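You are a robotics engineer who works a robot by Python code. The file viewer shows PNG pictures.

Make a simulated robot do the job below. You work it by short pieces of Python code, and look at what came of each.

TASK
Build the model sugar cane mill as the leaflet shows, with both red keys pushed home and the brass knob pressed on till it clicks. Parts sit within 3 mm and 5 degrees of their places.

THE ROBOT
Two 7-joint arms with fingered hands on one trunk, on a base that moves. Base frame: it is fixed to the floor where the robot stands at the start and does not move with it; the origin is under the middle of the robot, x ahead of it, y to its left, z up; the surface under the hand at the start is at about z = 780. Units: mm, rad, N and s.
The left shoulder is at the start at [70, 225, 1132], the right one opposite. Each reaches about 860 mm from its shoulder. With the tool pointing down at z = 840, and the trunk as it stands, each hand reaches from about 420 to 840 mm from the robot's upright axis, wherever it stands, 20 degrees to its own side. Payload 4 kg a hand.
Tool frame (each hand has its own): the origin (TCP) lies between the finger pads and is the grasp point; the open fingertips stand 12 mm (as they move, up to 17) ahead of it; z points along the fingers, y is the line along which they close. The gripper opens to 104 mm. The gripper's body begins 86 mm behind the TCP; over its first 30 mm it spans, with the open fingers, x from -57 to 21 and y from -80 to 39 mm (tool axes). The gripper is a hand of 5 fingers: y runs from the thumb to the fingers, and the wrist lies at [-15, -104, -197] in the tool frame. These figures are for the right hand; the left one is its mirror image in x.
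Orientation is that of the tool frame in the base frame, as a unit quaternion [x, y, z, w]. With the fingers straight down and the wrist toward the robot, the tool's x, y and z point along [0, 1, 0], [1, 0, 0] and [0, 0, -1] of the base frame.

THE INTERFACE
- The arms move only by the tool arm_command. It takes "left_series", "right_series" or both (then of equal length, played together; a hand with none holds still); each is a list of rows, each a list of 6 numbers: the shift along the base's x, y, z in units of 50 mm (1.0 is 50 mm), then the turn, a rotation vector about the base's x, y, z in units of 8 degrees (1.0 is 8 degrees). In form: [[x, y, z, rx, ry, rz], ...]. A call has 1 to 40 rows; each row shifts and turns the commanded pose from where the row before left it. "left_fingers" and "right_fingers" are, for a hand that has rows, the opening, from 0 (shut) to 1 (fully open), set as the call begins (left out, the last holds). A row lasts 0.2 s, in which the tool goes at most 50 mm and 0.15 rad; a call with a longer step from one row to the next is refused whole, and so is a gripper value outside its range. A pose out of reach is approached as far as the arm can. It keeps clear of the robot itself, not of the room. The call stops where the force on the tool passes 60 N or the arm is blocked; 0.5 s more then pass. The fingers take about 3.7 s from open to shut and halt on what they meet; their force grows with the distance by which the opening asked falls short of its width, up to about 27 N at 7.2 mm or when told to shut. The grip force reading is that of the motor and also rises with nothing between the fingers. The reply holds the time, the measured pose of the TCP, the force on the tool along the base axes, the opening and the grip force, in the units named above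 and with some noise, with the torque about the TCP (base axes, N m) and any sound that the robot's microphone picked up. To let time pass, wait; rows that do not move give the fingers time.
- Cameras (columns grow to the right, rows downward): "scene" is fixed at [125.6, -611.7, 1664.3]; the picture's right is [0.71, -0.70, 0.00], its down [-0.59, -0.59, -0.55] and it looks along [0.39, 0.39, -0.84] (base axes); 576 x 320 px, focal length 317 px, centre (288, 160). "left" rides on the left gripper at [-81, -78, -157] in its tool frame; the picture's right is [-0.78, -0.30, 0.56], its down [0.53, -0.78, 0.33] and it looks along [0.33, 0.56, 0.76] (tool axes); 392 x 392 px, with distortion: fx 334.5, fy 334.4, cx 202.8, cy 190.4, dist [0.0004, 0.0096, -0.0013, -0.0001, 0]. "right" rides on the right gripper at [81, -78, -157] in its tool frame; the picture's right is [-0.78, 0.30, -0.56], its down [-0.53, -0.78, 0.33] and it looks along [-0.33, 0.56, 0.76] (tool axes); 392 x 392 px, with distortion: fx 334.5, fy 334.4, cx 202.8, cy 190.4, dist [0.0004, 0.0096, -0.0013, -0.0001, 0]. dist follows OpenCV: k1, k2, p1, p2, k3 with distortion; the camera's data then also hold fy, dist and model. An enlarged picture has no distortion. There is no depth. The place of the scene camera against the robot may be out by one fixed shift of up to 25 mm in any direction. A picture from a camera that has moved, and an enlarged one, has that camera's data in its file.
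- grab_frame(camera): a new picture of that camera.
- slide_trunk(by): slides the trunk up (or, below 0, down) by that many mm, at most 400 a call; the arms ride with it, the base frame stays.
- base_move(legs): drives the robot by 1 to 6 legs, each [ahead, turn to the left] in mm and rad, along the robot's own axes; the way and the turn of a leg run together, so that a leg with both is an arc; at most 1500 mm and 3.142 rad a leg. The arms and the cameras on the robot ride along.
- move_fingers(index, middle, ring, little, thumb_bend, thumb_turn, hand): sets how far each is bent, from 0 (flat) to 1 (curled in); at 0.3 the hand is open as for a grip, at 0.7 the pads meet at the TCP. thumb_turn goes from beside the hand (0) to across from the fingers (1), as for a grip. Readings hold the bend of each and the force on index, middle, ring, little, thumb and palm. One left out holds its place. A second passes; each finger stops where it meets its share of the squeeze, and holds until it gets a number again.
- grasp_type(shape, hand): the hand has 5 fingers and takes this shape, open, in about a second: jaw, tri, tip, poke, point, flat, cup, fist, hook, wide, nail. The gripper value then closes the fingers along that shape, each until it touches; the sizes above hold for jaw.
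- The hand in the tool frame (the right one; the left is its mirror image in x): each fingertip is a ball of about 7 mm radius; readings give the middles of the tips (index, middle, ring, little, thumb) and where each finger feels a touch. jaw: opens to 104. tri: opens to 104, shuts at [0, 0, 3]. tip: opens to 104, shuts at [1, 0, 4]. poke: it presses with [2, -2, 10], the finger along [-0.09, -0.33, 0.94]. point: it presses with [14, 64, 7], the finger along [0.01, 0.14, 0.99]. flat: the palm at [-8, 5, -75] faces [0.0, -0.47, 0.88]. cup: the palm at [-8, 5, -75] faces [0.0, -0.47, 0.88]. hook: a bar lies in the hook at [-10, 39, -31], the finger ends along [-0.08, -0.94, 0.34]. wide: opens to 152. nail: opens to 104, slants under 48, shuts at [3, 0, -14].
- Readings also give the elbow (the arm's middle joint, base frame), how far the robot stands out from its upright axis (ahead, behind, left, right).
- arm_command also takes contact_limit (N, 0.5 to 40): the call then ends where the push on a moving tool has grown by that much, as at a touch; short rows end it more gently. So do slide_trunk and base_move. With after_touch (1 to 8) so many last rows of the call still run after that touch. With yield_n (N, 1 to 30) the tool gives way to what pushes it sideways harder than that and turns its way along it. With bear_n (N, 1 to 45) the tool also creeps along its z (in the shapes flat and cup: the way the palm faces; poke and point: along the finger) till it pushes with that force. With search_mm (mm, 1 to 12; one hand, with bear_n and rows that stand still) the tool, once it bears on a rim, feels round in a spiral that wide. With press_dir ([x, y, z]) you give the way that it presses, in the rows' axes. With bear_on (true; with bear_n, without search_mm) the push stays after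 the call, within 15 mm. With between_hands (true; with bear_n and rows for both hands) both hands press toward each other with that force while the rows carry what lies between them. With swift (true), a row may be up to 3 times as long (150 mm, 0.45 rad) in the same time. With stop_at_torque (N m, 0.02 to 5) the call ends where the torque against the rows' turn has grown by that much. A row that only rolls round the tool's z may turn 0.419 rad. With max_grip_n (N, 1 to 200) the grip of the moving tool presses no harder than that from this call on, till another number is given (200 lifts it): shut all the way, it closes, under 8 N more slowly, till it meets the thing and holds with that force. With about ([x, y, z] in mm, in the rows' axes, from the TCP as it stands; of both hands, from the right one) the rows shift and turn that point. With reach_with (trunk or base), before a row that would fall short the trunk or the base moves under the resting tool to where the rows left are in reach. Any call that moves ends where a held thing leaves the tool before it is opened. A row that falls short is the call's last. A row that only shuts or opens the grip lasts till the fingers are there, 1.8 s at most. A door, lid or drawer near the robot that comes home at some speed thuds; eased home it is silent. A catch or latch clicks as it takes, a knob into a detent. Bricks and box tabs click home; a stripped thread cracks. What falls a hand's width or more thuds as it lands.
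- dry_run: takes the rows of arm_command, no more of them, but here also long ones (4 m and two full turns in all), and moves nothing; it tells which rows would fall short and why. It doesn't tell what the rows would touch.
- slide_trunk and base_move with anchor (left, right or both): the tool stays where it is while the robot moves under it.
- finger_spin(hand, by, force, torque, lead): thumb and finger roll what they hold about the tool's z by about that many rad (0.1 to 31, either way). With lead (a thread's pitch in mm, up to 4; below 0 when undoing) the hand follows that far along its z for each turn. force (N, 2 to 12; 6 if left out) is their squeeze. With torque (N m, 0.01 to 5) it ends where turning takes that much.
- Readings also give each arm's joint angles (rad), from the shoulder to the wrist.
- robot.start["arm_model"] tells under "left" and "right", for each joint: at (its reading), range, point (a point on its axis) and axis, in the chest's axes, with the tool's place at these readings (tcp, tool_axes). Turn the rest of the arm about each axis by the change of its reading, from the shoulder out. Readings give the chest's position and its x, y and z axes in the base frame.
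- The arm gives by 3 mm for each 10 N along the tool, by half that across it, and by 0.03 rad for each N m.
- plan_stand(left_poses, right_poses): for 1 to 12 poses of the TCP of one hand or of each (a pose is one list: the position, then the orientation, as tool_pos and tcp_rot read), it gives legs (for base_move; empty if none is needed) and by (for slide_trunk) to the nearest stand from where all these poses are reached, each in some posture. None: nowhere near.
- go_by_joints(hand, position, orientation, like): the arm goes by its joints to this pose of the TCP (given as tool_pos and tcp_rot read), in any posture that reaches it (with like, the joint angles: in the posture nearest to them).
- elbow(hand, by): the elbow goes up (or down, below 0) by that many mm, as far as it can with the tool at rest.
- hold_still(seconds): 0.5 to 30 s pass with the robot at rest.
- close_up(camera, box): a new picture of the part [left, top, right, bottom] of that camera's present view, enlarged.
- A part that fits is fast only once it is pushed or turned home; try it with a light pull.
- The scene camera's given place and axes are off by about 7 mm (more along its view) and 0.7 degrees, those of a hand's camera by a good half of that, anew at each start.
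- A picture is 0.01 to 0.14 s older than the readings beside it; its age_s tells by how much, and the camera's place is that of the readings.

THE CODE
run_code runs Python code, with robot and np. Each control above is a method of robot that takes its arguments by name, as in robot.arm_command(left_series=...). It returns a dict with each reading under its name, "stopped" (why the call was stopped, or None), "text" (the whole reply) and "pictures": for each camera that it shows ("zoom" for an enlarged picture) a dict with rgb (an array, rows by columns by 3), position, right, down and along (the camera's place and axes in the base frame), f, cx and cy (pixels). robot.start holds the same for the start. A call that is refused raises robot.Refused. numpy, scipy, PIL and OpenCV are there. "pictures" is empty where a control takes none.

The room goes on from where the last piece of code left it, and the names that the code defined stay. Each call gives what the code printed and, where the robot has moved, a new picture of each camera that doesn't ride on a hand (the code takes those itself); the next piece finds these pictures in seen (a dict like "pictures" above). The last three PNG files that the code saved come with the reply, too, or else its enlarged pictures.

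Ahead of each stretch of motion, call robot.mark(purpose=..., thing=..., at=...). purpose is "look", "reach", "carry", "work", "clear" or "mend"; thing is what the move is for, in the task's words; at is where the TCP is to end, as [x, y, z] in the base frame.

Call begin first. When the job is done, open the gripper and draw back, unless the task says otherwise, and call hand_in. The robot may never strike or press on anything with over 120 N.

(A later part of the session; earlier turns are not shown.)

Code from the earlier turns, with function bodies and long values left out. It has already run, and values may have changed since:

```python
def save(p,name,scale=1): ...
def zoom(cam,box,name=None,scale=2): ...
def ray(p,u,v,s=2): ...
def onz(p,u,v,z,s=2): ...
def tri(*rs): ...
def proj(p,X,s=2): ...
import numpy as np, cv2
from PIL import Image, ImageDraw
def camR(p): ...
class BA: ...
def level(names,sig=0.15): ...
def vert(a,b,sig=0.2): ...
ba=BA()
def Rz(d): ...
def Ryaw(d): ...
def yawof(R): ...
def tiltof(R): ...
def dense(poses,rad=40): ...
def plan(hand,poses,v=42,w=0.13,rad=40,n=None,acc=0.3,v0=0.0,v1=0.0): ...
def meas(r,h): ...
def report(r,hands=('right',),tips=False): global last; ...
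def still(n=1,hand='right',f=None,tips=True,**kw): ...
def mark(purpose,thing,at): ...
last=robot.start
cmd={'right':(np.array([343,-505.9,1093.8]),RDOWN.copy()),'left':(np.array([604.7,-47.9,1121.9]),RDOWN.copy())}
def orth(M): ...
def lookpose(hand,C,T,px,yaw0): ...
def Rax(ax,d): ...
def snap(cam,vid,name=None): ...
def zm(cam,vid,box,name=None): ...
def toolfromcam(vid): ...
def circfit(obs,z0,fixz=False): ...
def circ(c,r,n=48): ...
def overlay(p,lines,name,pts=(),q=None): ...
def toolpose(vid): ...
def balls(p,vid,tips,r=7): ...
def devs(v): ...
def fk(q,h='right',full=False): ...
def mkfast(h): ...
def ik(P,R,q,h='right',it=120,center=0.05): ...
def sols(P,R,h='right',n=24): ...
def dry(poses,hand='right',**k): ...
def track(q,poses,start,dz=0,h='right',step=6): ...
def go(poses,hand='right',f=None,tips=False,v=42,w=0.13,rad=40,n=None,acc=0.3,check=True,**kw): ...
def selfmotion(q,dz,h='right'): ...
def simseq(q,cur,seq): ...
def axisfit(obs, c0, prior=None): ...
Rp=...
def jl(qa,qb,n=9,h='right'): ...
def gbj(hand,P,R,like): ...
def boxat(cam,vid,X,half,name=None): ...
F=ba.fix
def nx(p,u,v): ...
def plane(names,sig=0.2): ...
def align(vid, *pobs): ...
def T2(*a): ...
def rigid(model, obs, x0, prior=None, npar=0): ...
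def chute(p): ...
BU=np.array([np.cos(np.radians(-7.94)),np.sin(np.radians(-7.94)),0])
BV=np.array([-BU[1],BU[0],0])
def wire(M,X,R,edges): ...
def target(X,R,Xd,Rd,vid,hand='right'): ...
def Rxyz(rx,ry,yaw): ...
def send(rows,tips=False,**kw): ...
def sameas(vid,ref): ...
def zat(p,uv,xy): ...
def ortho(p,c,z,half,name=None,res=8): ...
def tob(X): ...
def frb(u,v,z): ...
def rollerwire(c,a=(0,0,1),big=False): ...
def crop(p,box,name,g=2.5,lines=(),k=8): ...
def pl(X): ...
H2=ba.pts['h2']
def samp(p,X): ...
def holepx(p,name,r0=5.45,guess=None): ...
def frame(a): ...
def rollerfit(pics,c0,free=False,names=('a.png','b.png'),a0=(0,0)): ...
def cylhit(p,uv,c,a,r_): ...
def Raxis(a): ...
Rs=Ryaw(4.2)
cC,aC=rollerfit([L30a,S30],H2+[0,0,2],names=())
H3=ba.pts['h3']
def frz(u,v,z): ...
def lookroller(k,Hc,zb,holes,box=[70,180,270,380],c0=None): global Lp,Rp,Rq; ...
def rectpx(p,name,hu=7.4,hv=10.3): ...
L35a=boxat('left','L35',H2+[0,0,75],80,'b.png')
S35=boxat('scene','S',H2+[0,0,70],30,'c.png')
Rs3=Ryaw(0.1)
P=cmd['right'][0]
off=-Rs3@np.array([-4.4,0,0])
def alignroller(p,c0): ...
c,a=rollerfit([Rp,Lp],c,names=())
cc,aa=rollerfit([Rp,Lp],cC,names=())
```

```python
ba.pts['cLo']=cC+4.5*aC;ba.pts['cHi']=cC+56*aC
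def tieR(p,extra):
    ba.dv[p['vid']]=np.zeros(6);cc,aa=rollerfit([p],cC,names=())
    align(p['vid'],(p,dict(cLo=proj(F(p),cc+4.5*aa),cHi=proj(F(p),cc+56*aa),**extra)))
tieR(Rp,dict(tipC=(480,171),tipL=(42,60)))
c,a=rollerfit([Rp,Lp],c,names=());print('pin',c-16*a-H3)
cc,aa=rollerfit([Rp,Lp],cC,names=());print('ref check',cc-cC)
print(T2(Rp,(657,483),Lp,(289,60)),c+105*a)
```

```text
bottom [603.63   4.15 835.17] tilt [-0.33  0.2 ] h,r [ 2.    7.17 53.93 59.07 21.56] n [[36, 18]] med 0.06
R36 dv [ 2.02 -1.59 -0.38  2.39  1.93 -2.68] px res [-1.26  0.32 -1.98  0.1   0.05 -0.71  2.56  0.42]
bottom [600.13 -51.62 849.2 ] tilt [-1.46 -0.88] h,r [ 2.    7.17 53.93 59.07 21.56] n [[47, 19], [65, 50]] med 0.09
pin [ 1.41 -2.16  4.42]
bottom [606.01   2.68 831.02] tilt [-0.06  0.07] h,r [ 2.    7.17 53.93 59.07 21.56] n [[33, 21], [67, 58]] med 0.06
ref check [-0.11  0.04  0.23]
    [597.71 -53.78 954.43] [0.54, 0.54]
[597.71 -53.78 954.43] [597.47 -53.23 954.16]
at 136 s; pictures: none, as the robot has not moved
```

```python
Tg=target(c,Raxis(a),frb(0,-52.3,19),np.eye(3),'R36');print(Tg[0]-cmd['right'][0])
r=go([Tg],v=4,w=0.03,tips=True)
def look3(k,zb):
    global Rp,Lp
    snap('right','R%d'%k);Rp=zm('right','R%d'%k,[40,100,280,340]);Lp=boxat('left','L%d'%k,H3+[0,0,50],72);sameas('L%d'%k,'L36')
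    align(Lp['vid'],(Lp,{'rR':rectpx(Lp,'rR')}))
    g=Rp['rgb'].astype(int);m=(g[...,0]>235)&(g[...,1]>225)&(g[...,2]<170);m=cv2.erode(m.astype(np.uint8),np.ones((5,5)));yy,xx=np.nonzero(m);tip=(2*(xx.mean()+.5),2*(yy.mean()+.5));print('tip',tip,len(xx))
    tieR(Rp,dict(tipC=tip) if len(xx)>50 else {})
    c,a=rollerfit([Rp,Lp],H3+[0,0,zb]);print('pin',c-16*a-H3)
    cc,aa=rollerfit([Rp,Lp],cC,names=());print('ref check',cc-cC);return c,a
c,a=look3(37,19)
```

```text
[ 0.88  3.2  -1.48]
t 137.1 stopped None ["right joints allow a turn about the tool's z of: [1.92, -2.443]"]
  right pos [600.2 -47.3 921.9] dev [ 1.3  -0.78  0.88] yaw -0.2 tilt [-1.22 -1.05] F [-0.4, 0.5, -0.9] T [0.01, 0.03, -0.01] w 38.0 g 11.8 ff [6.5, 6.9, 0.0, 0.0, 15.2, 0.0]
    right_touch [[11.1, 21.8, 3.4], [-10.5, 24.1, 2.7], None, None, [0.6, -27.4, 2.6]]
    right joints allow a turn about the tool's z of [1.92, -2.443]
   tips [[7.9, 24.7, 4.0], [-9.2, 25.7, 4.2], [-24.7, -4.5, -65.7], [-37.2, -6.4, -70.8], [0.0, -29.9, 2.7]] bend [0.56, 0.55, 1.0, 1.0, 0.55, 1.0] q [1.403, 0.414, -1.375, 1.665, 0.836, -1.504, 1.199] elbow [377.6, -339.0, 1082.9] chest [0.0, 0.9, 1129.9]
   rR [623.14 425.52] size 14.6 20.8
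L37 dv [-0.07  0.22 -0.41  1.18  0.82  0.23] px res [0.03 0.16]
tip (np.float64(497.0), np.float64(194.2)) 5
bottom [605.7    2.47 828.12] tilt [ 0.13 -0.22] h,r [ 2.    7.17 53.93 59.07 21.56] n [[36, 22]] med 0.06
R37 dv [ 0.96  0.02  0.46 -0.41 -0.97  0.24] px res [ 0.06  0.54  0.09 -0.7 ]
bottom [600.37 -50.65 848.24] tilt [-0.77 -0.16] h,r [ 2.    7.17 53.93 59.07 21.56] n [[49, 24], [65, 47]] med 0.06
pin [ 1.45 -1.38  3.45]
bottom [606.44   2.41 830.68] tilt [-0.06 -0.08] h,r [ 2.    7.17 53.93 59.07 21.56] n [[32, 20], [67, 58]] med 0.06
ref check [ 0.31 -0.23 -0.1 ]
at 137 s; pictures: scene, a.png, b.png
```

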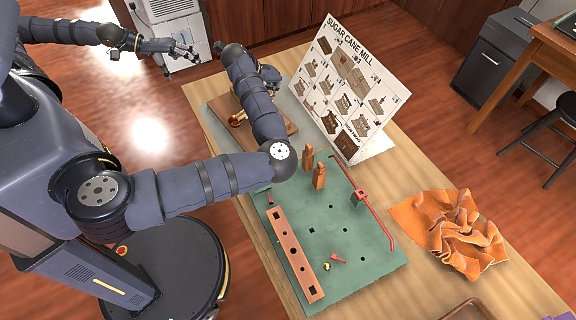

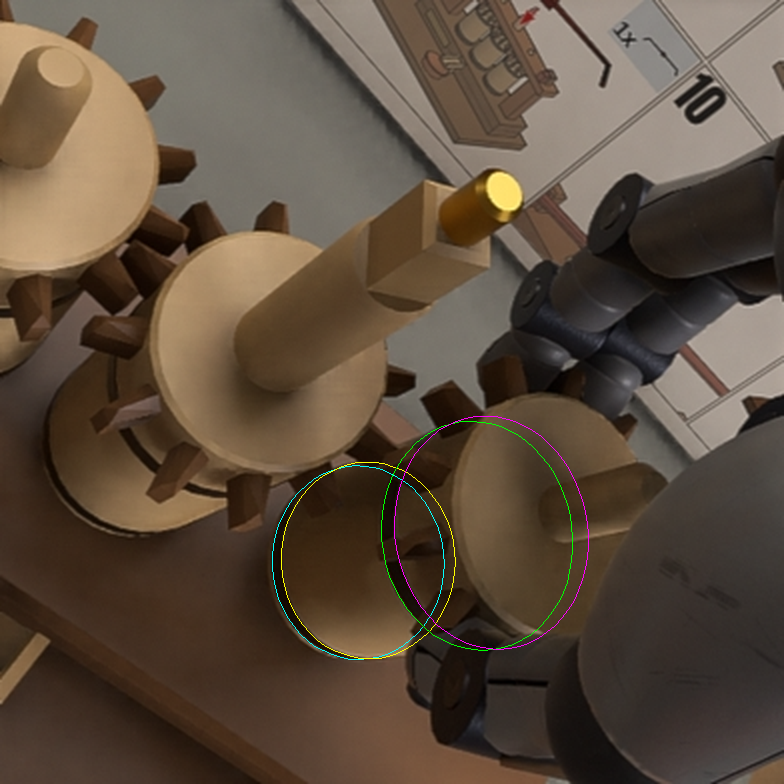

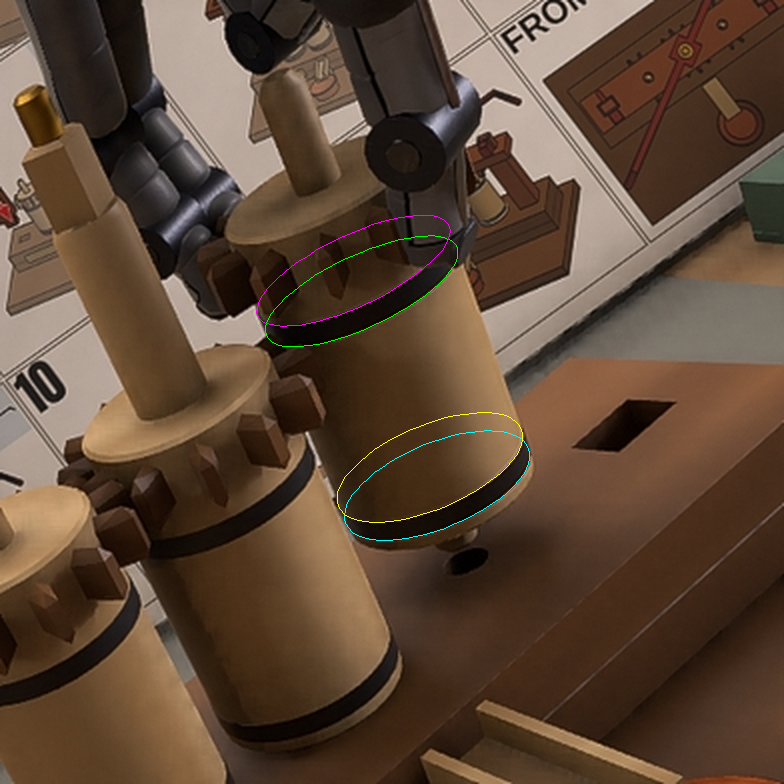

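```python
tieR(Rp,dict(tipC=(503,191),tipL=(61,66)));c,a=rollerfit([Rp,Lp],c,names=());print('pin',c-16*a-H3)
Tg=target(c,Raxis(a),frb(0,-52.1,17.5),np.eye(3),'R37');print(Tg[0]-cmd['right'][0])
mark('work','side roller',Tg[0]+[0,0,-15.5])
r=go([Tg,(Tg[0]+[0,0,-17.5],Tg[1])],v=2.8,w=0.015,rad=1,contact_limit=6,tips=True)
c,a=look3(38,max(2,17.5+cmd['right'][0][2]-Tg[0][2]))
```

```text
bottom [605.7    2.47 828.12] tilt [ 0.13 -0.22] h,r [ 2.    7.17 53.93 59.07 21.56] n [[36, 22]] med 0.06
R37 dv [ 0.93 -0.72  0.07  1.78 -1.45  0.53] px res [-0.31  0.16 -0.63 -1.7   0.65  0.23  0.09  0.82]
bottom [600.4  -50.68 848.22] tilt [-0.79 -0.2 ] h,r [ 2.    7.17 53.93 59.07 21.56] n [[49, 24], [66, 47]] med 0.06
pin [ 1.48 -1.4   3.42]
[-0.2   1.59 -1.97]
t 139.8 stopped None ["right joints allow a turn about the tool's z of: [1.92, -2.443]"]
  right pos [598.5 -44.6 903.7] dev [-0.2   0.33  2.16] yaw -0.2 tilt [-2.11 -1.46] F [-0.3, 0.3, 0.3] T [-0.01, 0.08, 0.0] w 38.0 g 11.6 ff [7.0, 7.6, 0.0, 0.0, 16.3, 0.0]
    right_touch [[11.4, 23.1, 2.5], [-11.3, 24.1, 1.6], None, None, [-0.3, -25.9, 2.9]]
    right joints allow a turn about the tool's z of [1.92, -2.443]
   tips [[9.4, 25.1, 4.1], [-8.4, 25.5, 3.9], [-24.7, -4.5, -65.7], [-37.2, -6.4, -70.8], [-0.2, -27.8, 2.7]] bend [0.56, 0.55, 1.0, 1.0, 0.55, 1.0] q [1.384, 0.405, -1.4, 1.646, 0.831, -1.484, 1.206] elbow [374.9, -340.1, 1076.7] chest [-0.3, 0.3, 1129.4]
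   rR [621.86 426.79] size 14.5 20.7
L38 dv [-0.05  0.25 -0.42  1.26  0.82  0.33] px res [0.02 0.17]
code91:8: RuntimeWarning: Mean of empty slice.
  g=Rp['rgb'].astype(int);m=(g[...,0]>235)&(g[...,1]>225)&(g[...,2]<170);m=cv2.erode(m.astype(np.uint8),np.ones((5,5)));yy,xx=np.nonzero(m);tip=(2*(xx.mean()+.5),2*(yy.mean()+.5));print('tip',tip,len(xx))
numpy/_core/_methods.py:144: RuntimeWarning: invalid value encountered in scalar divide
  ret = ret.dtype.type(ret / rcount)
tip (np.float64(nan), np.float64(nan)) 0
bottom [605.41   2.8  832.31] tilt [-0.05  0.09] h,r [ 2.    7.17 53.93 59.07 21.56] n [[42, 22]] med 0.06
R38 dv [ 0.16  0.12  0.04  0.03 -0.17  0.1 ] px res [ 0.06  0.07 -0.05 -0.11]
bottom [598.58 -48.47 831.06] tilt [-0.05  0.13] h,r [ 2.    7.17 53.93 59.07 21.56] n [[39, 16], [72, 33]] med 0.07
pin [ -0.54   0.72 -13.74]
bottom [605.95   2.7  831.03] tilt [-0.05 -0.03] h,r [ 2.    7.17 53.93 59.07 21.56] n [[42, 22], [66, 57]] med 0.06
ref check [-0.18  0.06  0.24]
at 140 s; pictures: scene, a.png, b.png
```

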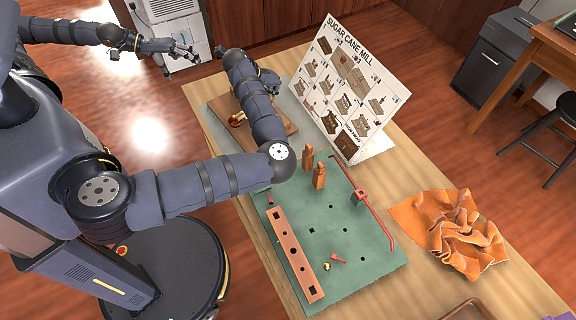

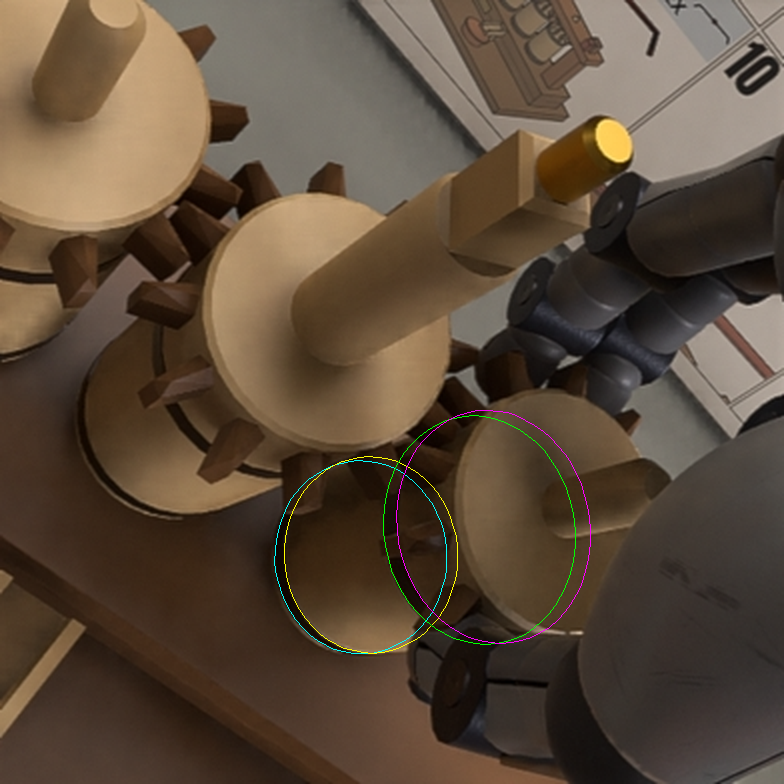

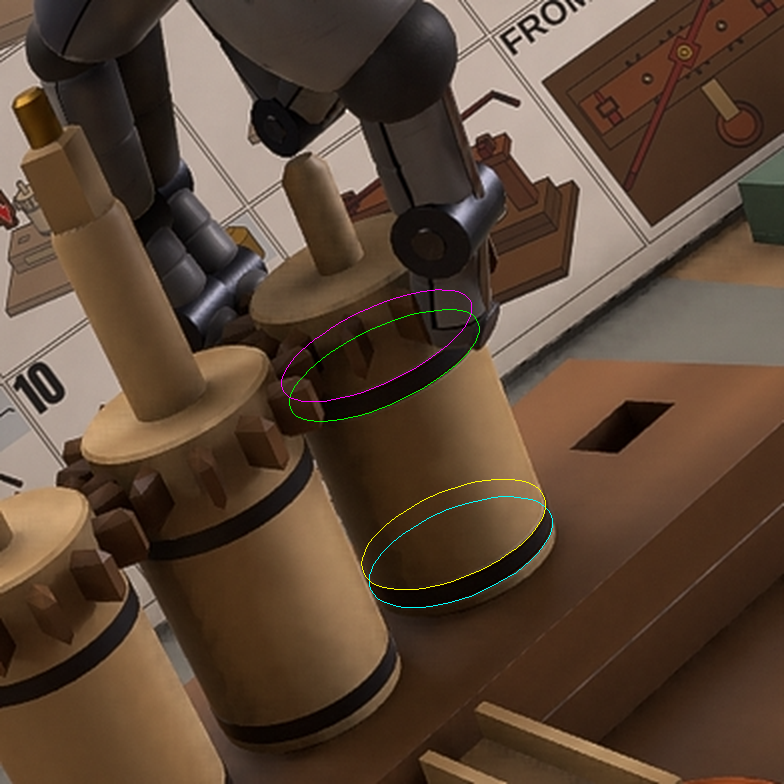

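```python
P,R=cmd['right']
mark('clear','side roller',P+[0,0,55])
r=send({'right':[[0,0,1.5/50,0,0,0]]+[[0.]*6]*4},right_fingers=70/104)
P,R=cmd['right']
MU=Rz(-18.1)[:,0]
PC={k:(ba.pts[k+'b_fr']+ba.pts[k+'b_fl'])/2+13*MU for k in('p1','p2')};print(PC)
Rq_=Ryaw(-18.1);bias=np.array([0.3,0,0.2])
G=np.r_[PC['p2'][:2],880.5]-Rq_@np.array([0,-2.7,0])
mark('reach','post',G)
r=go([(P+[0,0,62],R),([G[0],G[1],958],Rq_),(G-bias,Rq_)],rad=22,tips=True,f=62)
R39=snap('right','R39');devs('R39');R39a=zm('right','R39',[90,170,280,360])
def post(p=None):
    M={}
    for n,(i,j) in dict(bl=(1,1),br=(1,-1),fl=(-1,1),fr=(-1,-1)).items():
        M['b'+n]=[13*i,14*j,0];M['s'+n]=[13*i,14*j,84];M['t'+n]=[7*i,10*j,117];M['u'+n]=[7*i,10*j,85];M['m'+n]=[7*i,10*j,-13];M['n'+n]=[7*i,10*j,0]
    M['key']=[-7,0,104];return M
PE=['bfl bfr bbr bbl bfl','sfl sfr sbr sbl sfl','tfl tfr tbr tbl tfl','bfl sfl','bfr sfr','bbl sbl','mfl mfr mbr mbl mfl']
overlay(R39a,wire(post(),PC['p2'],Rz(-18.1),PE[:6])+balls(R39a,'R39',[last['right_fingertips'][i] for i in (0,1,4)]),'a.png')
L39a=boxat('left','L39',H2+[0,0,75],85,'b.png');sameas('L39','L38');S39=boxat('scene','S',H2+[0,0,70],30,'c.png')
```

```text
t 141.3 stopped None ["right joints allow a turn about the tool's z of: [1.92, -2.443]"]
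  right pos [598.4 -42.8 904.4] dev [-0.3   2.13  1.36] yaw -0.2 tilt [-2.11 -1.46] F [-0.4, 0.0, 0.8] T [0.0, -0.02, -0.01] w 70.0 g 0.1 ff [0.0, 0.0, 0.1, 0.0, 0.0, 0.0]
    right_mean force [-0.35, -0.08, -0.11]
    right joints allow a turn about the tool's z of [1.92, -2.443]
{'p1': array([ 552.59, -286.94,  799.65]), 'p2': array([ 530.64, -353.36,  799.66])}
t 144.5 stopped None ["right joints allow a turn about the tool's z of: [2.094, -3.665]"]
  right pos [ 533.8 -352.1  880.3] dev [ 0.89  2.1  -0.  ] yaw -17.9 tilt [-0.28 -0.2 ] F [0.4, -0.8, 0.4] T [-0.03, 0.01, 0.01] w 61.6 g 0.1 ff [0.0, 0.0, 0.0, 0.0, 0.0, 0.0]
    right joints allow a turn about the tool's z of [2.094, -3.665]
   tips [[8.5, 37.4, 4.3], [-7.4, 38.2, 4.0], [-25.1, -7.0, -54.2], [-36.7, -8.7, -61.3], [-0.3, -39.3, 2.7]] bend [0.46, 0.46, 0.95, 0.96, 0.46, 1.0] q [1.241, 1.241, -1.337, 2.0, 0.859, -1.255, 1.162] elbow [188.6, -530.6, 1088.0] chest [-0.2, 0.1, 1126.3]
R39 cam-cmd [ 0.33  1.53 -1.7 ] [-4.26  8.97  2.66] meas-cmd [ 0.89  2.1  -0.  ] [-3.52  4.86  3.29]
at 145 s; pictures: scene, a.png, b.png, c.png
```

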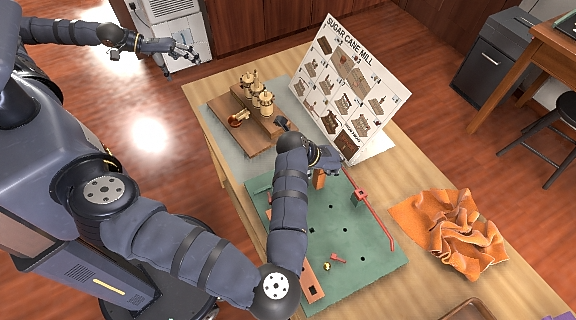

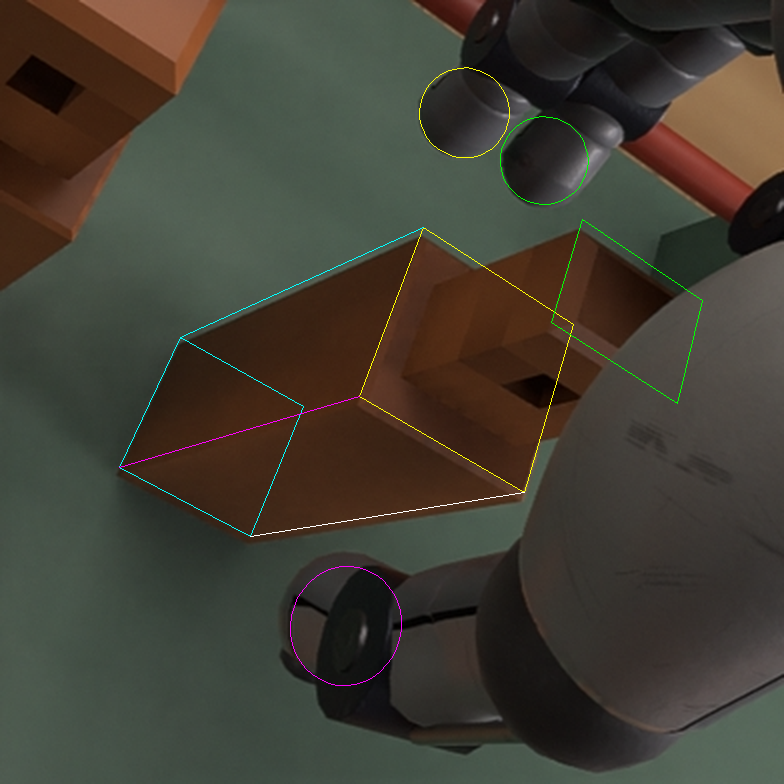

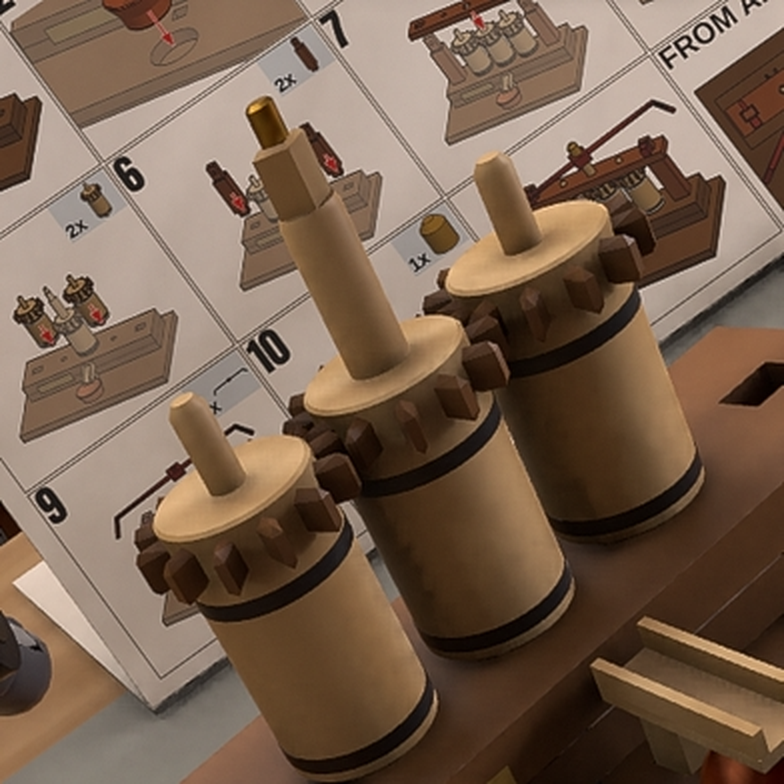

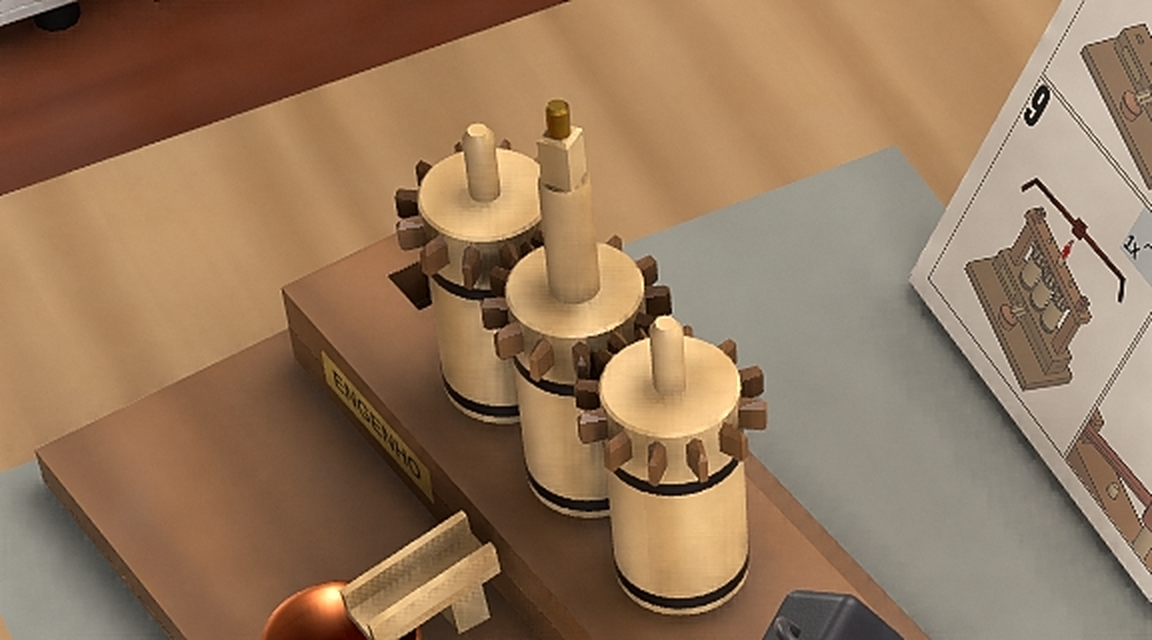

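```python
X,R_,_=rigid(post,[(R39a,{'bfl':(118,472),'bfr':(250,544),'bbl':(180,343),'sfl':(359,404),'sbl':(424,235),'sfr':(523,502)})],np.r_[PC['p2'],0,0,-18],prior=lambda x:[x[3]/.3,x[4]/.3,(x[2]-799.6)/1])
tp,R=toolpose('R39');t=R.T@(X+R_@[0,0,78]-tp);print('in tool',t)
corr=R@np.array([t[0],t[1]+2.8,0]);print(corr);assert np.linalg.norm(corr)<4
r=send({'right':[list(map(float,np.r_[corr/50,0,0,0]))]+[[0.]*6]*9},tips=True,right_fingers=0.0,max_grip_n=12)
snap('right','R40');R40a=zm('right','R40',[90,170,280,360],'a.png')
```

```text
pos [ 529.5  -353.34  799.72] rx,ry,yaw [  0.    -0.01 -18.75] par [] 
   sd [0.2  0.33 0.65 0.15 0.13 0.35] max res px 1.4
in tool [-1.8  -3.35  0.91]
[-1.08 -1.54  0.02]
t 147.0 stopped None ["right joints allow a turn about the tool's z of: [2.094, -3.665]"]
  right pos [ 532.8 -355.1  882.3] dev [0.97 0.64 1.98] yaw -17.9 tilt [-0.28 -0.2 ] F [-0.7, 0.3, 0.2] T [-0.02, 0.0, 0.01] w 18.6 g 12.0 ff [6.3, 5.0, 0.0, 0.0, 11.4, 0.0]
    right_mean force [-0.12, 0.24, 0.15]
    right_touch [[8.4, 9.7, 4.6], [-9.5, 10.1, 4.2], None, None, [0.7, -16.4, 2.3]]
    right joints allow a turn about the tool's z of [2.094, -3.665]
   tips [[8.6, 14.4, 4.4], [-9.4, 15.3, 3.8], [-24.9, -7.4, -59.9], [-36.1, -7.8, -65.9], [0.7, -20.4, 2.8]] bend [0.64, 0.64, 0.98, 0.99, 0.6, 1.0] q [1.241, 1.246, -1.335, 2.004, 0.862, -1.255, 1.161] elbow [188.7, -531.5, 1090.4] chest [-0.3, 0.0, 1126.3]
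at 147 s; pictures: scene, a.png
```

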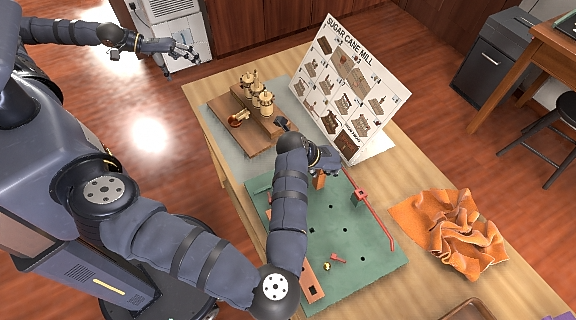

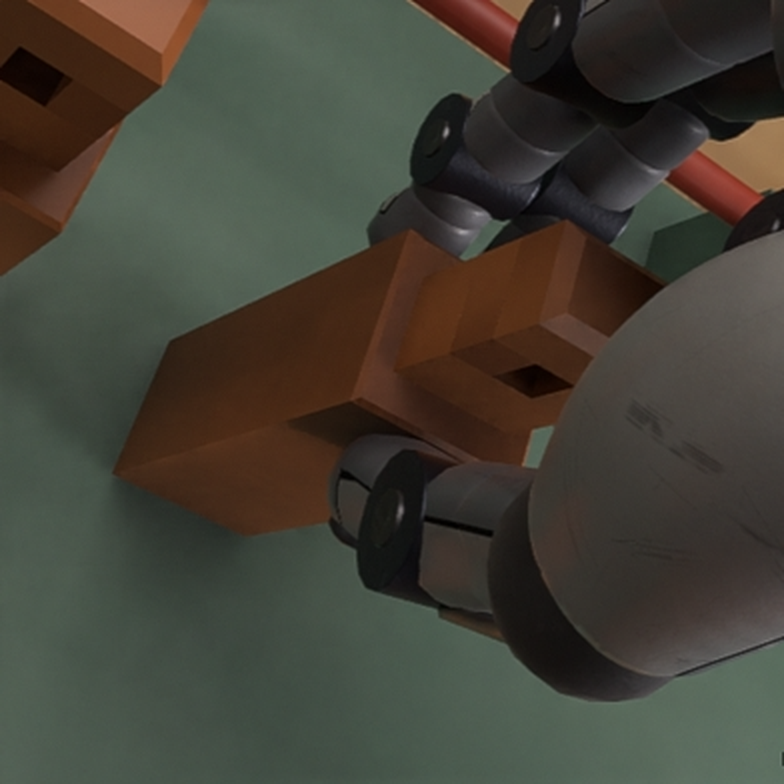

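```python
Rq2=Ryaw(-7.5);P=cmd['right'][0];off=-Rq2@np.array([0,-3,0])
mark('carry','post',frz(0,108,910)+off)
r=go([(P+[0,0,55],Rq_),([472,-335,943],Ryaw(-14)),([488,-200,943],Ryaw(-8)),(frz(-88,10,943),Ryaw(0)),(frz(-48,112,942),Ryaw(-3)),(frz(0,108,934)+off,Rq2)],v=30,acc=0.15,rad=25,tips=True)
RL=ba.pts['rL'];RRm=ba.pts['rR']
R41=snap('right','R41');devs('R41');R41a=zm('right','R41',[70,170,270,370],'a.png')
L41a=boxat('left','L41',RL+[0,0,50],75,'b.png');sameas('L41','L38');S41=boxat('scene','S',RL+[0,0,50],30,'c.png')
```

```text
t 153.2 stopped None ["right joints allow a turn about the tool's z of: [0.524, -1.92]"]
  right pos [625.2 110.1 936. ] dev [0.91 1.26 2.  ] yaw -7.5 tilt [ 0.05 -0.41] F [-0.1, 0.0, 0.1] T [-0.01, -0.01, 0.03] w 18.1 g 11.6 ff [6.8, 4.9, 0.0, 0.0, 11.6, 0.1]
    right_touch [[7.8, 9.8, 3.5], [-8.6, 10.3, 4.1], None, None, [1.4, -15.9, 3.3]]
    right joints allow a turn about the tool's z of [0.524, -1.92]
   tips [[9.1, 14.2, 4.2], [-8.0, 14.7, 4.2], [-25.4, -3.5, -64.9], [-38.2, -6.5, -70.9], [0.7, -20.4, 2.8]] bend [0.64, 0.64, 1.0, 1.0, 0.61, 1.0] q [1.515, -0.096, -1.47, 1.134, 0.841, -1.504, 1.347] elbow [397.6, -176.4, 1111.4] chest [0.7, -0.3, 1128.5]
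R41 cam-cmd [ 1.53  1.69 -0.31] [-8.47  1.22  0.57] meas-cmd [0.91 1.26 2.  ] [-7.14 -0.95  0.77]
at 153 s; pictures: scene, a.png, b.png, c.png
```

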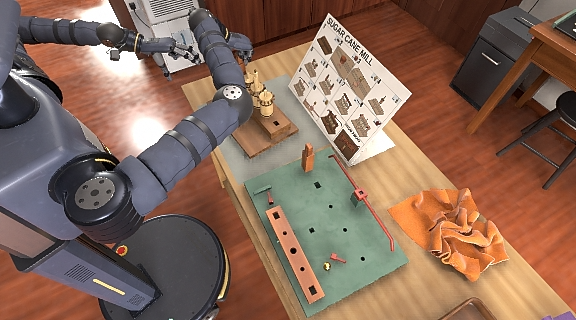

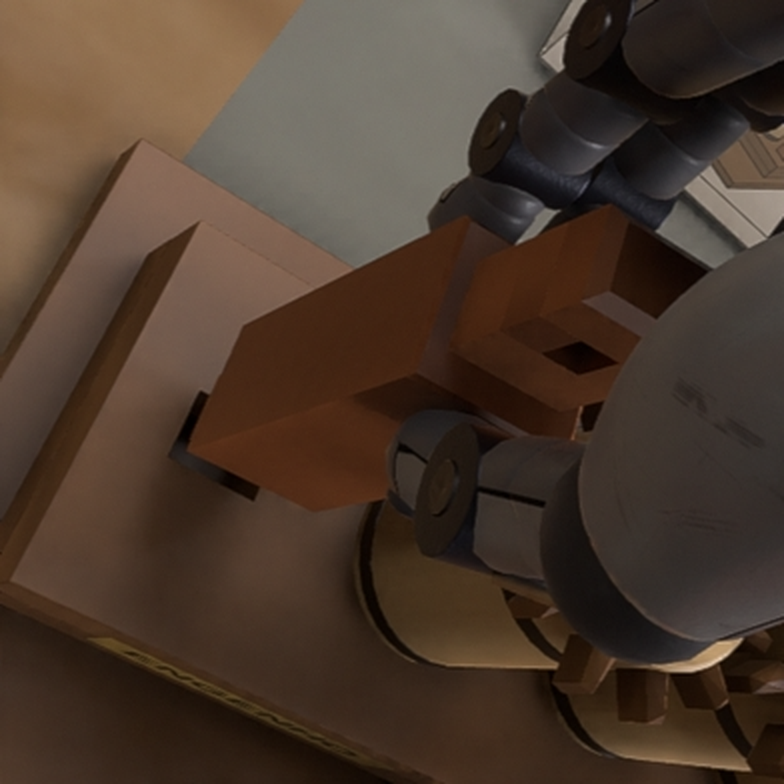

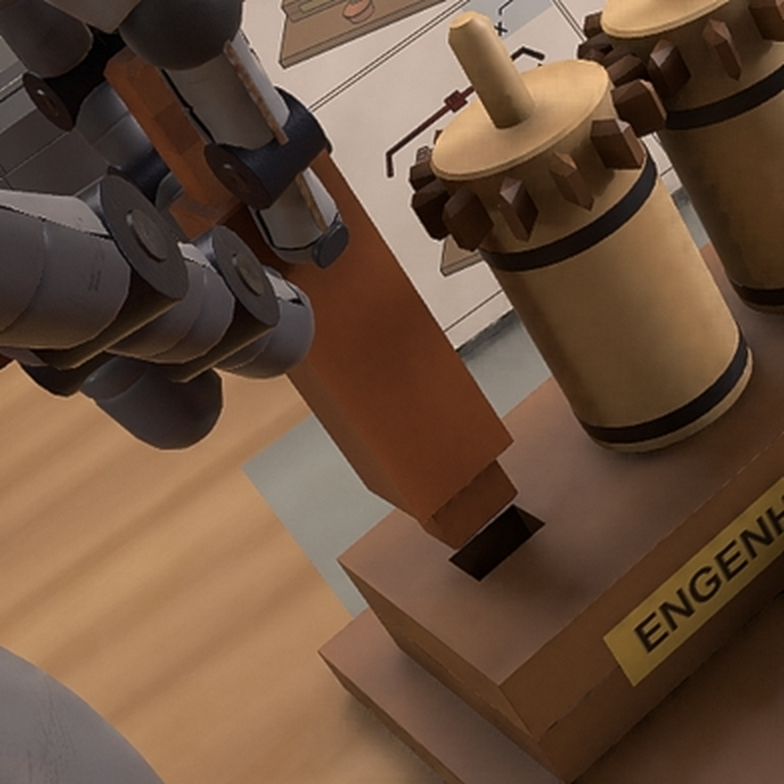

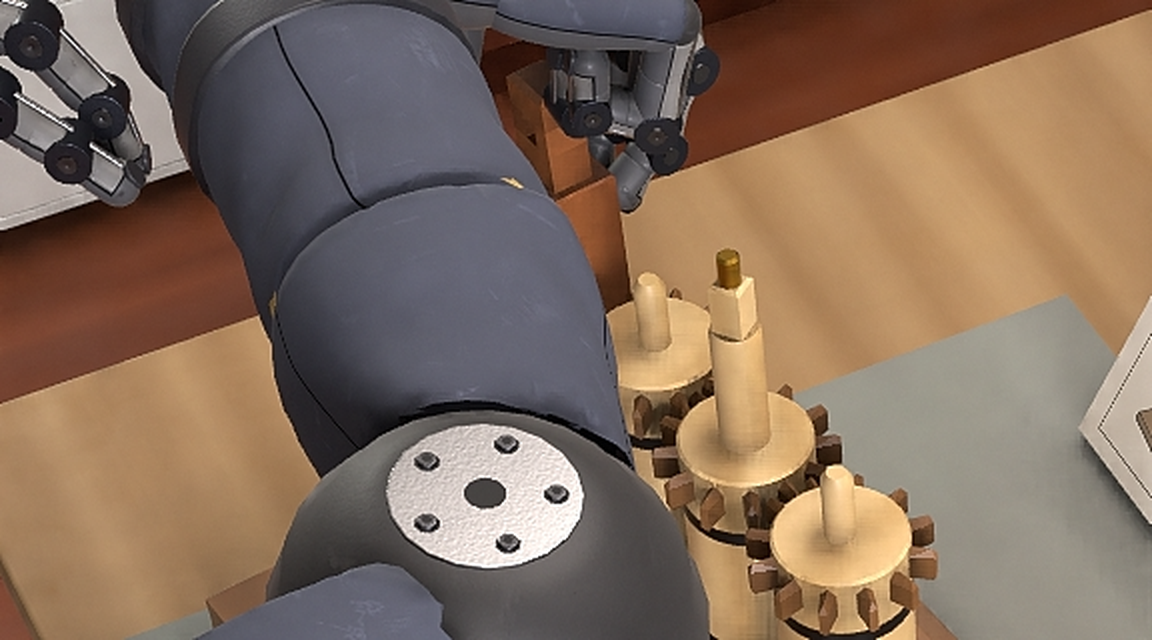

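```python
def bright(p,name,g=1.8):
    im=(255*(p['rgb']/255.)**(1/g));im=np.clip((im-im.mean())*1.4+im.mean(),0,255).astype(np.uint8);Image.fromarray(im).resize((im.shape[1]*2,im.shape[0]*2),Image.LANCZOS).save(name)
L41b=boxat('left','L41',RL+[0,0,15],33);bright(L41b,'a.png');R41b=boxat('right','R41',RL+[0,0,18],36);bright(R41b,'b.png')
```

```text
at 153 s; pictures: a.png, b.png
```

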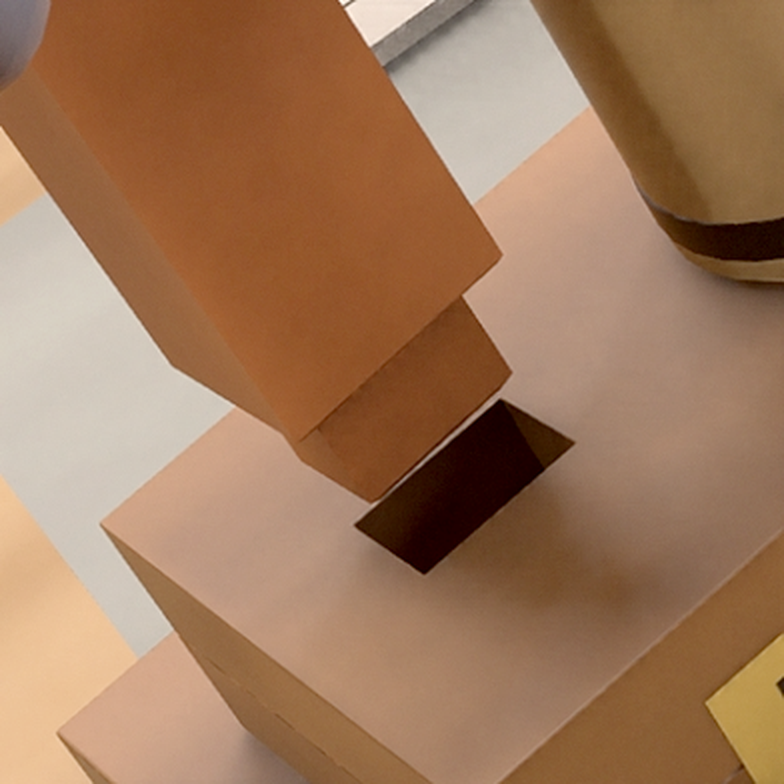

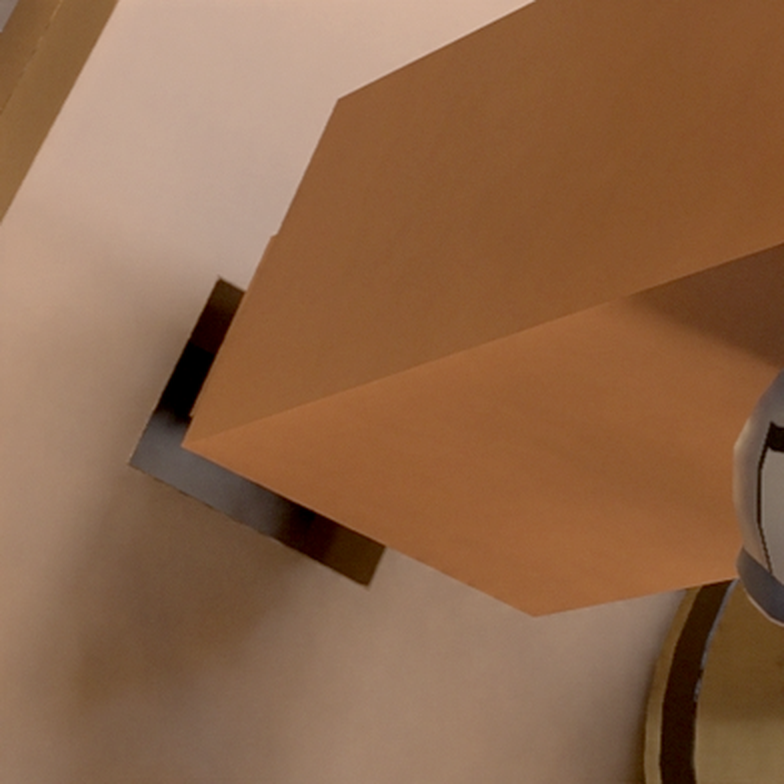

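```python
for s_ in 'LR':
    for n,(i,j) in dict(bl=(1,1),br=(1,-1),fl=(-1,1),fr=(-1,-1)).items():ba.pts['m%s_%s'%(s_,n)]=ba.pts['r'+s_]+7.45*i*BU+10.4*j*BV
align('L41',(L41b,dict(mL_bl=(353,525),mL_fl=(425,576),mL_br=(500,397),mL_fr=(577,443),blk_bl=(100,525),pl_bl=(56,733))))
align('R41',(R41b,dict(mL_bl=(219,276),mL_fl=(128,465),mL_fr=(369,588))),(R41a,dict(blk_bl=(200,221),pl_bl=(142,138),blk_fl=(10,582))))
def postp(p):
    M=post()
    for k in M:
        if k[0]=='m':M[k][2]=p[0]
        if k[0]=='s':M[k][2]=p[1]
    return M
X,R_,pp=rigid(postp,[(L41b,{'bbl':(172,365),'bfl':(297,442),'bfr':(503,257),'mfl':(373,503),'mfr':(513,373),('bbl','sbl'):[(0,126)],('bfr','sfr'):[(340,0)]}),(L41a,{('bfr','sfr'):[(335,163)]}),(R41b,{'bbl':(338,99),'bfl':(181,445),'bfr':(534,617)}),(R41a,{'sbl':(467,215),'sfl':(417,373)})],np.r_[RL+[0,0,25],0,0,-8,-13,84])
print('tenon',tob(X+R_@[0,0,-14]))
Tg=target(X,R_,RL+[0,0,18.5],Rz(-8),'R41');print(Tg[0]-cmd['right'][0])
assert np.linalg.norm(Tg[0]-cmd['right'][0])<12
r=go([Tg],v=4,w=0.03,tips=True)
L42b=boxat('left','L42',RL+[0,0,15],33);sameas('L42','L41');bright(L42b,'a.png');R42b=boxat('right','R42',RL+[0,0,18],50);bright(R42b,'b.png');R42a=zm('right','R42',[70,170,270,370],'c.png')
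```

```text
L41 dv [ 0.52  0.55 -0.68  1.43  0.93 -0.66] px res [-0.18  0.99 -0.17 -0.49  0.37  0.94 -0.57 -0.11  0.   -1.28  0.61  0.02]
R41 dv [ 0.64 -0.35 -0.49  0.75 -0.42  0.87] px res [-0.65  1.57  0.25 -1.37 -0.4   0.25  1.28 -1.39 -0.95 -0.05  1.63  0.15]
pos [623.96 109.47 853.3 ] rx,ry,yaw [-0.81  0.31 -6.62] par [-15.2   84.61] 
   sd [0.08 0.07 0.15 0.21 0.25 0.18 0.19 0.92] max res px 6.2
tenon [  2.54 108.4   10.54]
[-2.9  -1.69 -5.97]
t 154.8 stopped None ["right joints allow a turn about the tool's z of: [0.524, -1.92]"]
  right pos [622.4 107.8 929.4] dev [1.01 0.65 1.37] yaw -8.9 tilt [0.29 0.55] F [-1.1, -0.9, -0.7] T [0.01, 0.0, 0.01] w 17.4 g 11.9 ff [6.9, 4.8, 0.0, 0.0, 11.6, 0.0]
    right_touch [[8.0, 10.2, 4.3], [-8.4, 11.2, 4.5], None, None, [-0.7, -16.2, 2.5]]
    right joints allow a turn about the tool's z of [0.524, -1.92]
   tips [[9.1, 14.2, 4.2], [-8.8, 15.4, 4.7], [-25.4, -3.5, -64.9], [-38.2, -6.5, -70.9], [0.7, -20.4, 2.8]] bend [0.63, 0.63, 1.0, 1.0, 0.61, 1.0] q [1.497, -0.079, -1.471, 1.171, 0.824, -1.511, 1.398] elbow [395.2, -180.1, 1104.6] chest [0.7, -0.4, 1128.5]
at 155 s; pictures: scene, a.png, b.png, c.png
```

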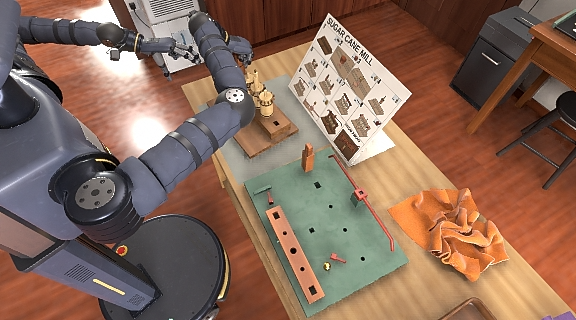

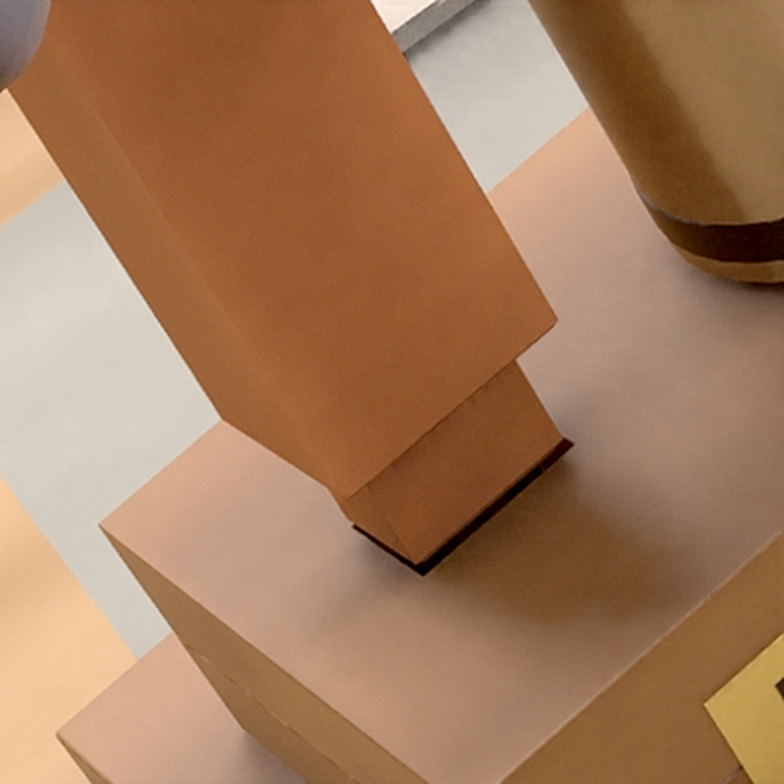

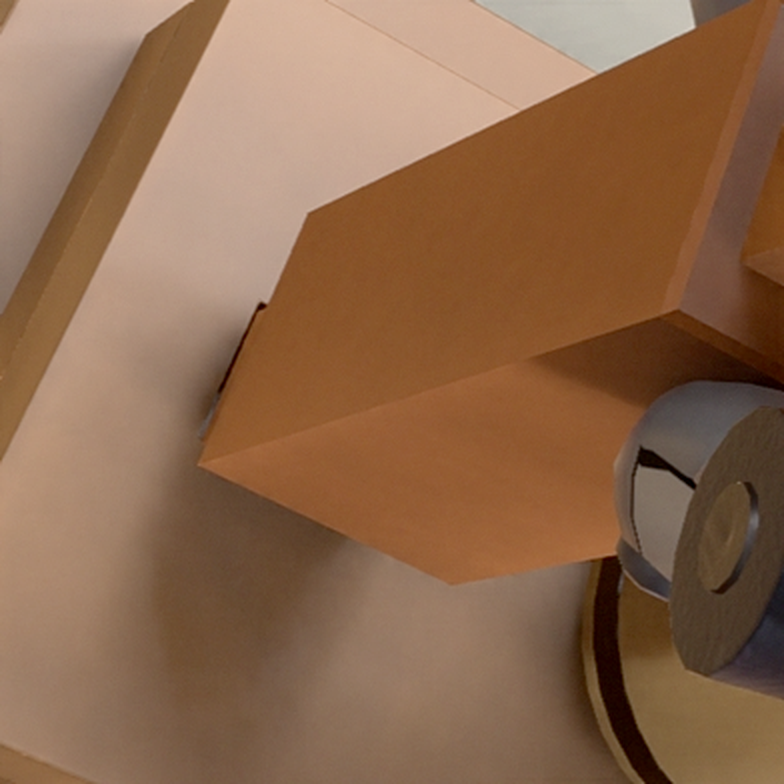

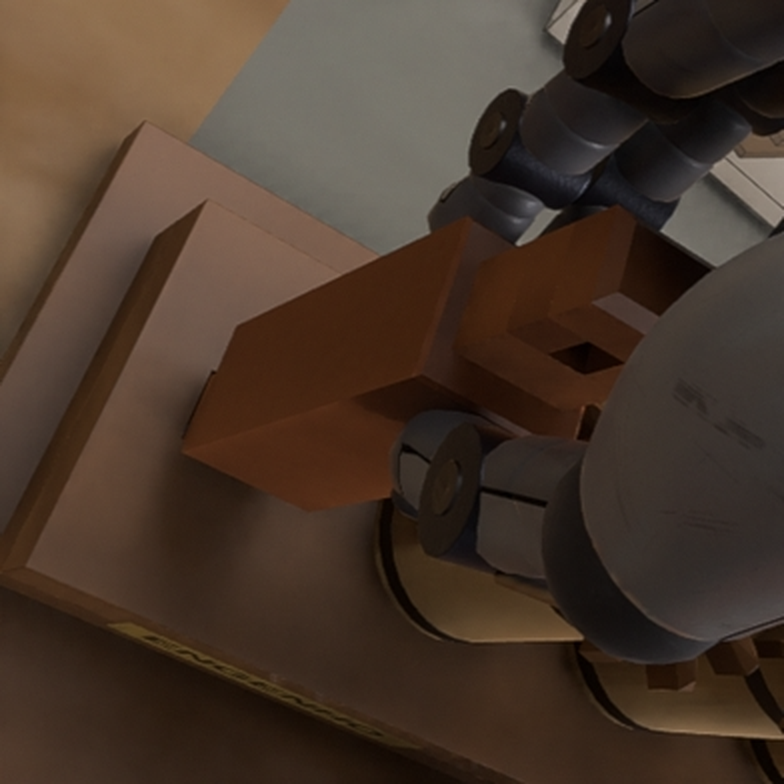

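```python
align('L42',(L42b,dict(mL_bl=(352,526),mL_fl=(423,577),mL_fr=(575,444),blk_bl=(99,526),pl_bl=(55,734))))
align('R42',(R42b,dict(mL_bl=(260,301),mL_fl=(197,436))),(R42a,dict(blk_bl=(208,199),pl_bl=(146,121),blk_fl=(24,567))))
X,R_,_=rigid(lambda p:postp(pp),[(L42b,{'bbl':(222,419),'bfl':(346,499),'bfr':(558,321),'mfl':(417,563),'mfr':(561,438),('bbl','sbl'):[(8,91)],('bfr','sfr'):[(371,0)]}),(R42b,{'bbl':(307,213),'bfl':(198,464),'bfr':(452,584)}),(R42a,{'sbl':(468,216),'sfl':(420,374)})],np.r_[RL+[0,0,18],0,0,-8])
print('tenon',tob(X+R_@[0,0,-15]),'grip',tob(X+R_@[0,0,78]))
d=RL-(X+R_@[0,0,78]);d[2]=0;assert np.linalg.norm(d)<4
P,R=cmd['right'];dz=X[2]-RL[2];print(d,dz)
mark('work','post',P+d+[0,0,-dz])
r=go([(P+d+[0,0,-1.5],R),(P+d+[0,0,-dz-4],R)],v=2.8,rad=1,contact_limit=9,tips=True)
L43b=boxat('left','L43',RL+[0,0,15],33);sameas('L43','L42');bright(L43b,'a.png');snap('right','R43');R43a=zm('right','R43',[70,170,270,370],'c.png')
```

```text
L42 dv [ 0.17  0.65 -0.66  1.12  0.86 -0.35] px res [-0.59  1.23  0.29 -0.25 -0.17  0.26 -0.11 -1.15  0.61 -0.04]
R42 dv [ 0.   -0.72 -0.5   0.09  0.54  2.8 ] px res [-1.26 -0.15 -0.04  0.77  0.16 -0.23 -0.71 -0.8   2.77 -0.22]
pos [620.48 109.42 846.22] rx,ry,yaw [ 1.41  0.56 -7.11] par [] 
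   sd [0.1  0.07 0.13 0.15 0.16 0.22] max res px 3.6
tenon [ -1.06 108.42   2.46] grip [  0.15 106.27  95.43]
[0.28 1.46 0.  ] 17.409136102634193
t 157.4 stopped None ["right joints allow a turn about the tool's z of: [0.524, -1.92]"]
  right pos [622.3 109.2 911.4] dev [0.63 0.59 4.78] yaw -8.9 tilt [0.62 0.68] F [0.7, -0.2, 6.2] T [-0.03, 0.04, 0.0] w 17.2 g 12.2 ff [7.2, 5.6, 0.0, 0.0, 12.5, 0.0]
    right_touch [[8.3, 10.2, 4.3], [-9.0, 10.8, 4.6], None, None, [-0.2, -15.5, 3.4]]
    right joints allow a turn about the tool's z of [0.524, -1.92]
   tips [[7.9, 15.4, 5.6], [-8.8, 15.4, 4.7], [-25.4, -3.5, -64.9], [-38.2, -6.5, -70.9], [0.7, -20.4, 2.8]] bend [0.63, 0.63, 1.0, 1.0, 0.61, 1.0] q [1.466, -0.084, -1.485, 1.161, 0.796, -1.487, 1.408] elbow [393.9, -180.0, 1095.5] chest [-0.9, -0.0, 1128.5]
at 157 s; pictures: scene, a.png, c.png
```

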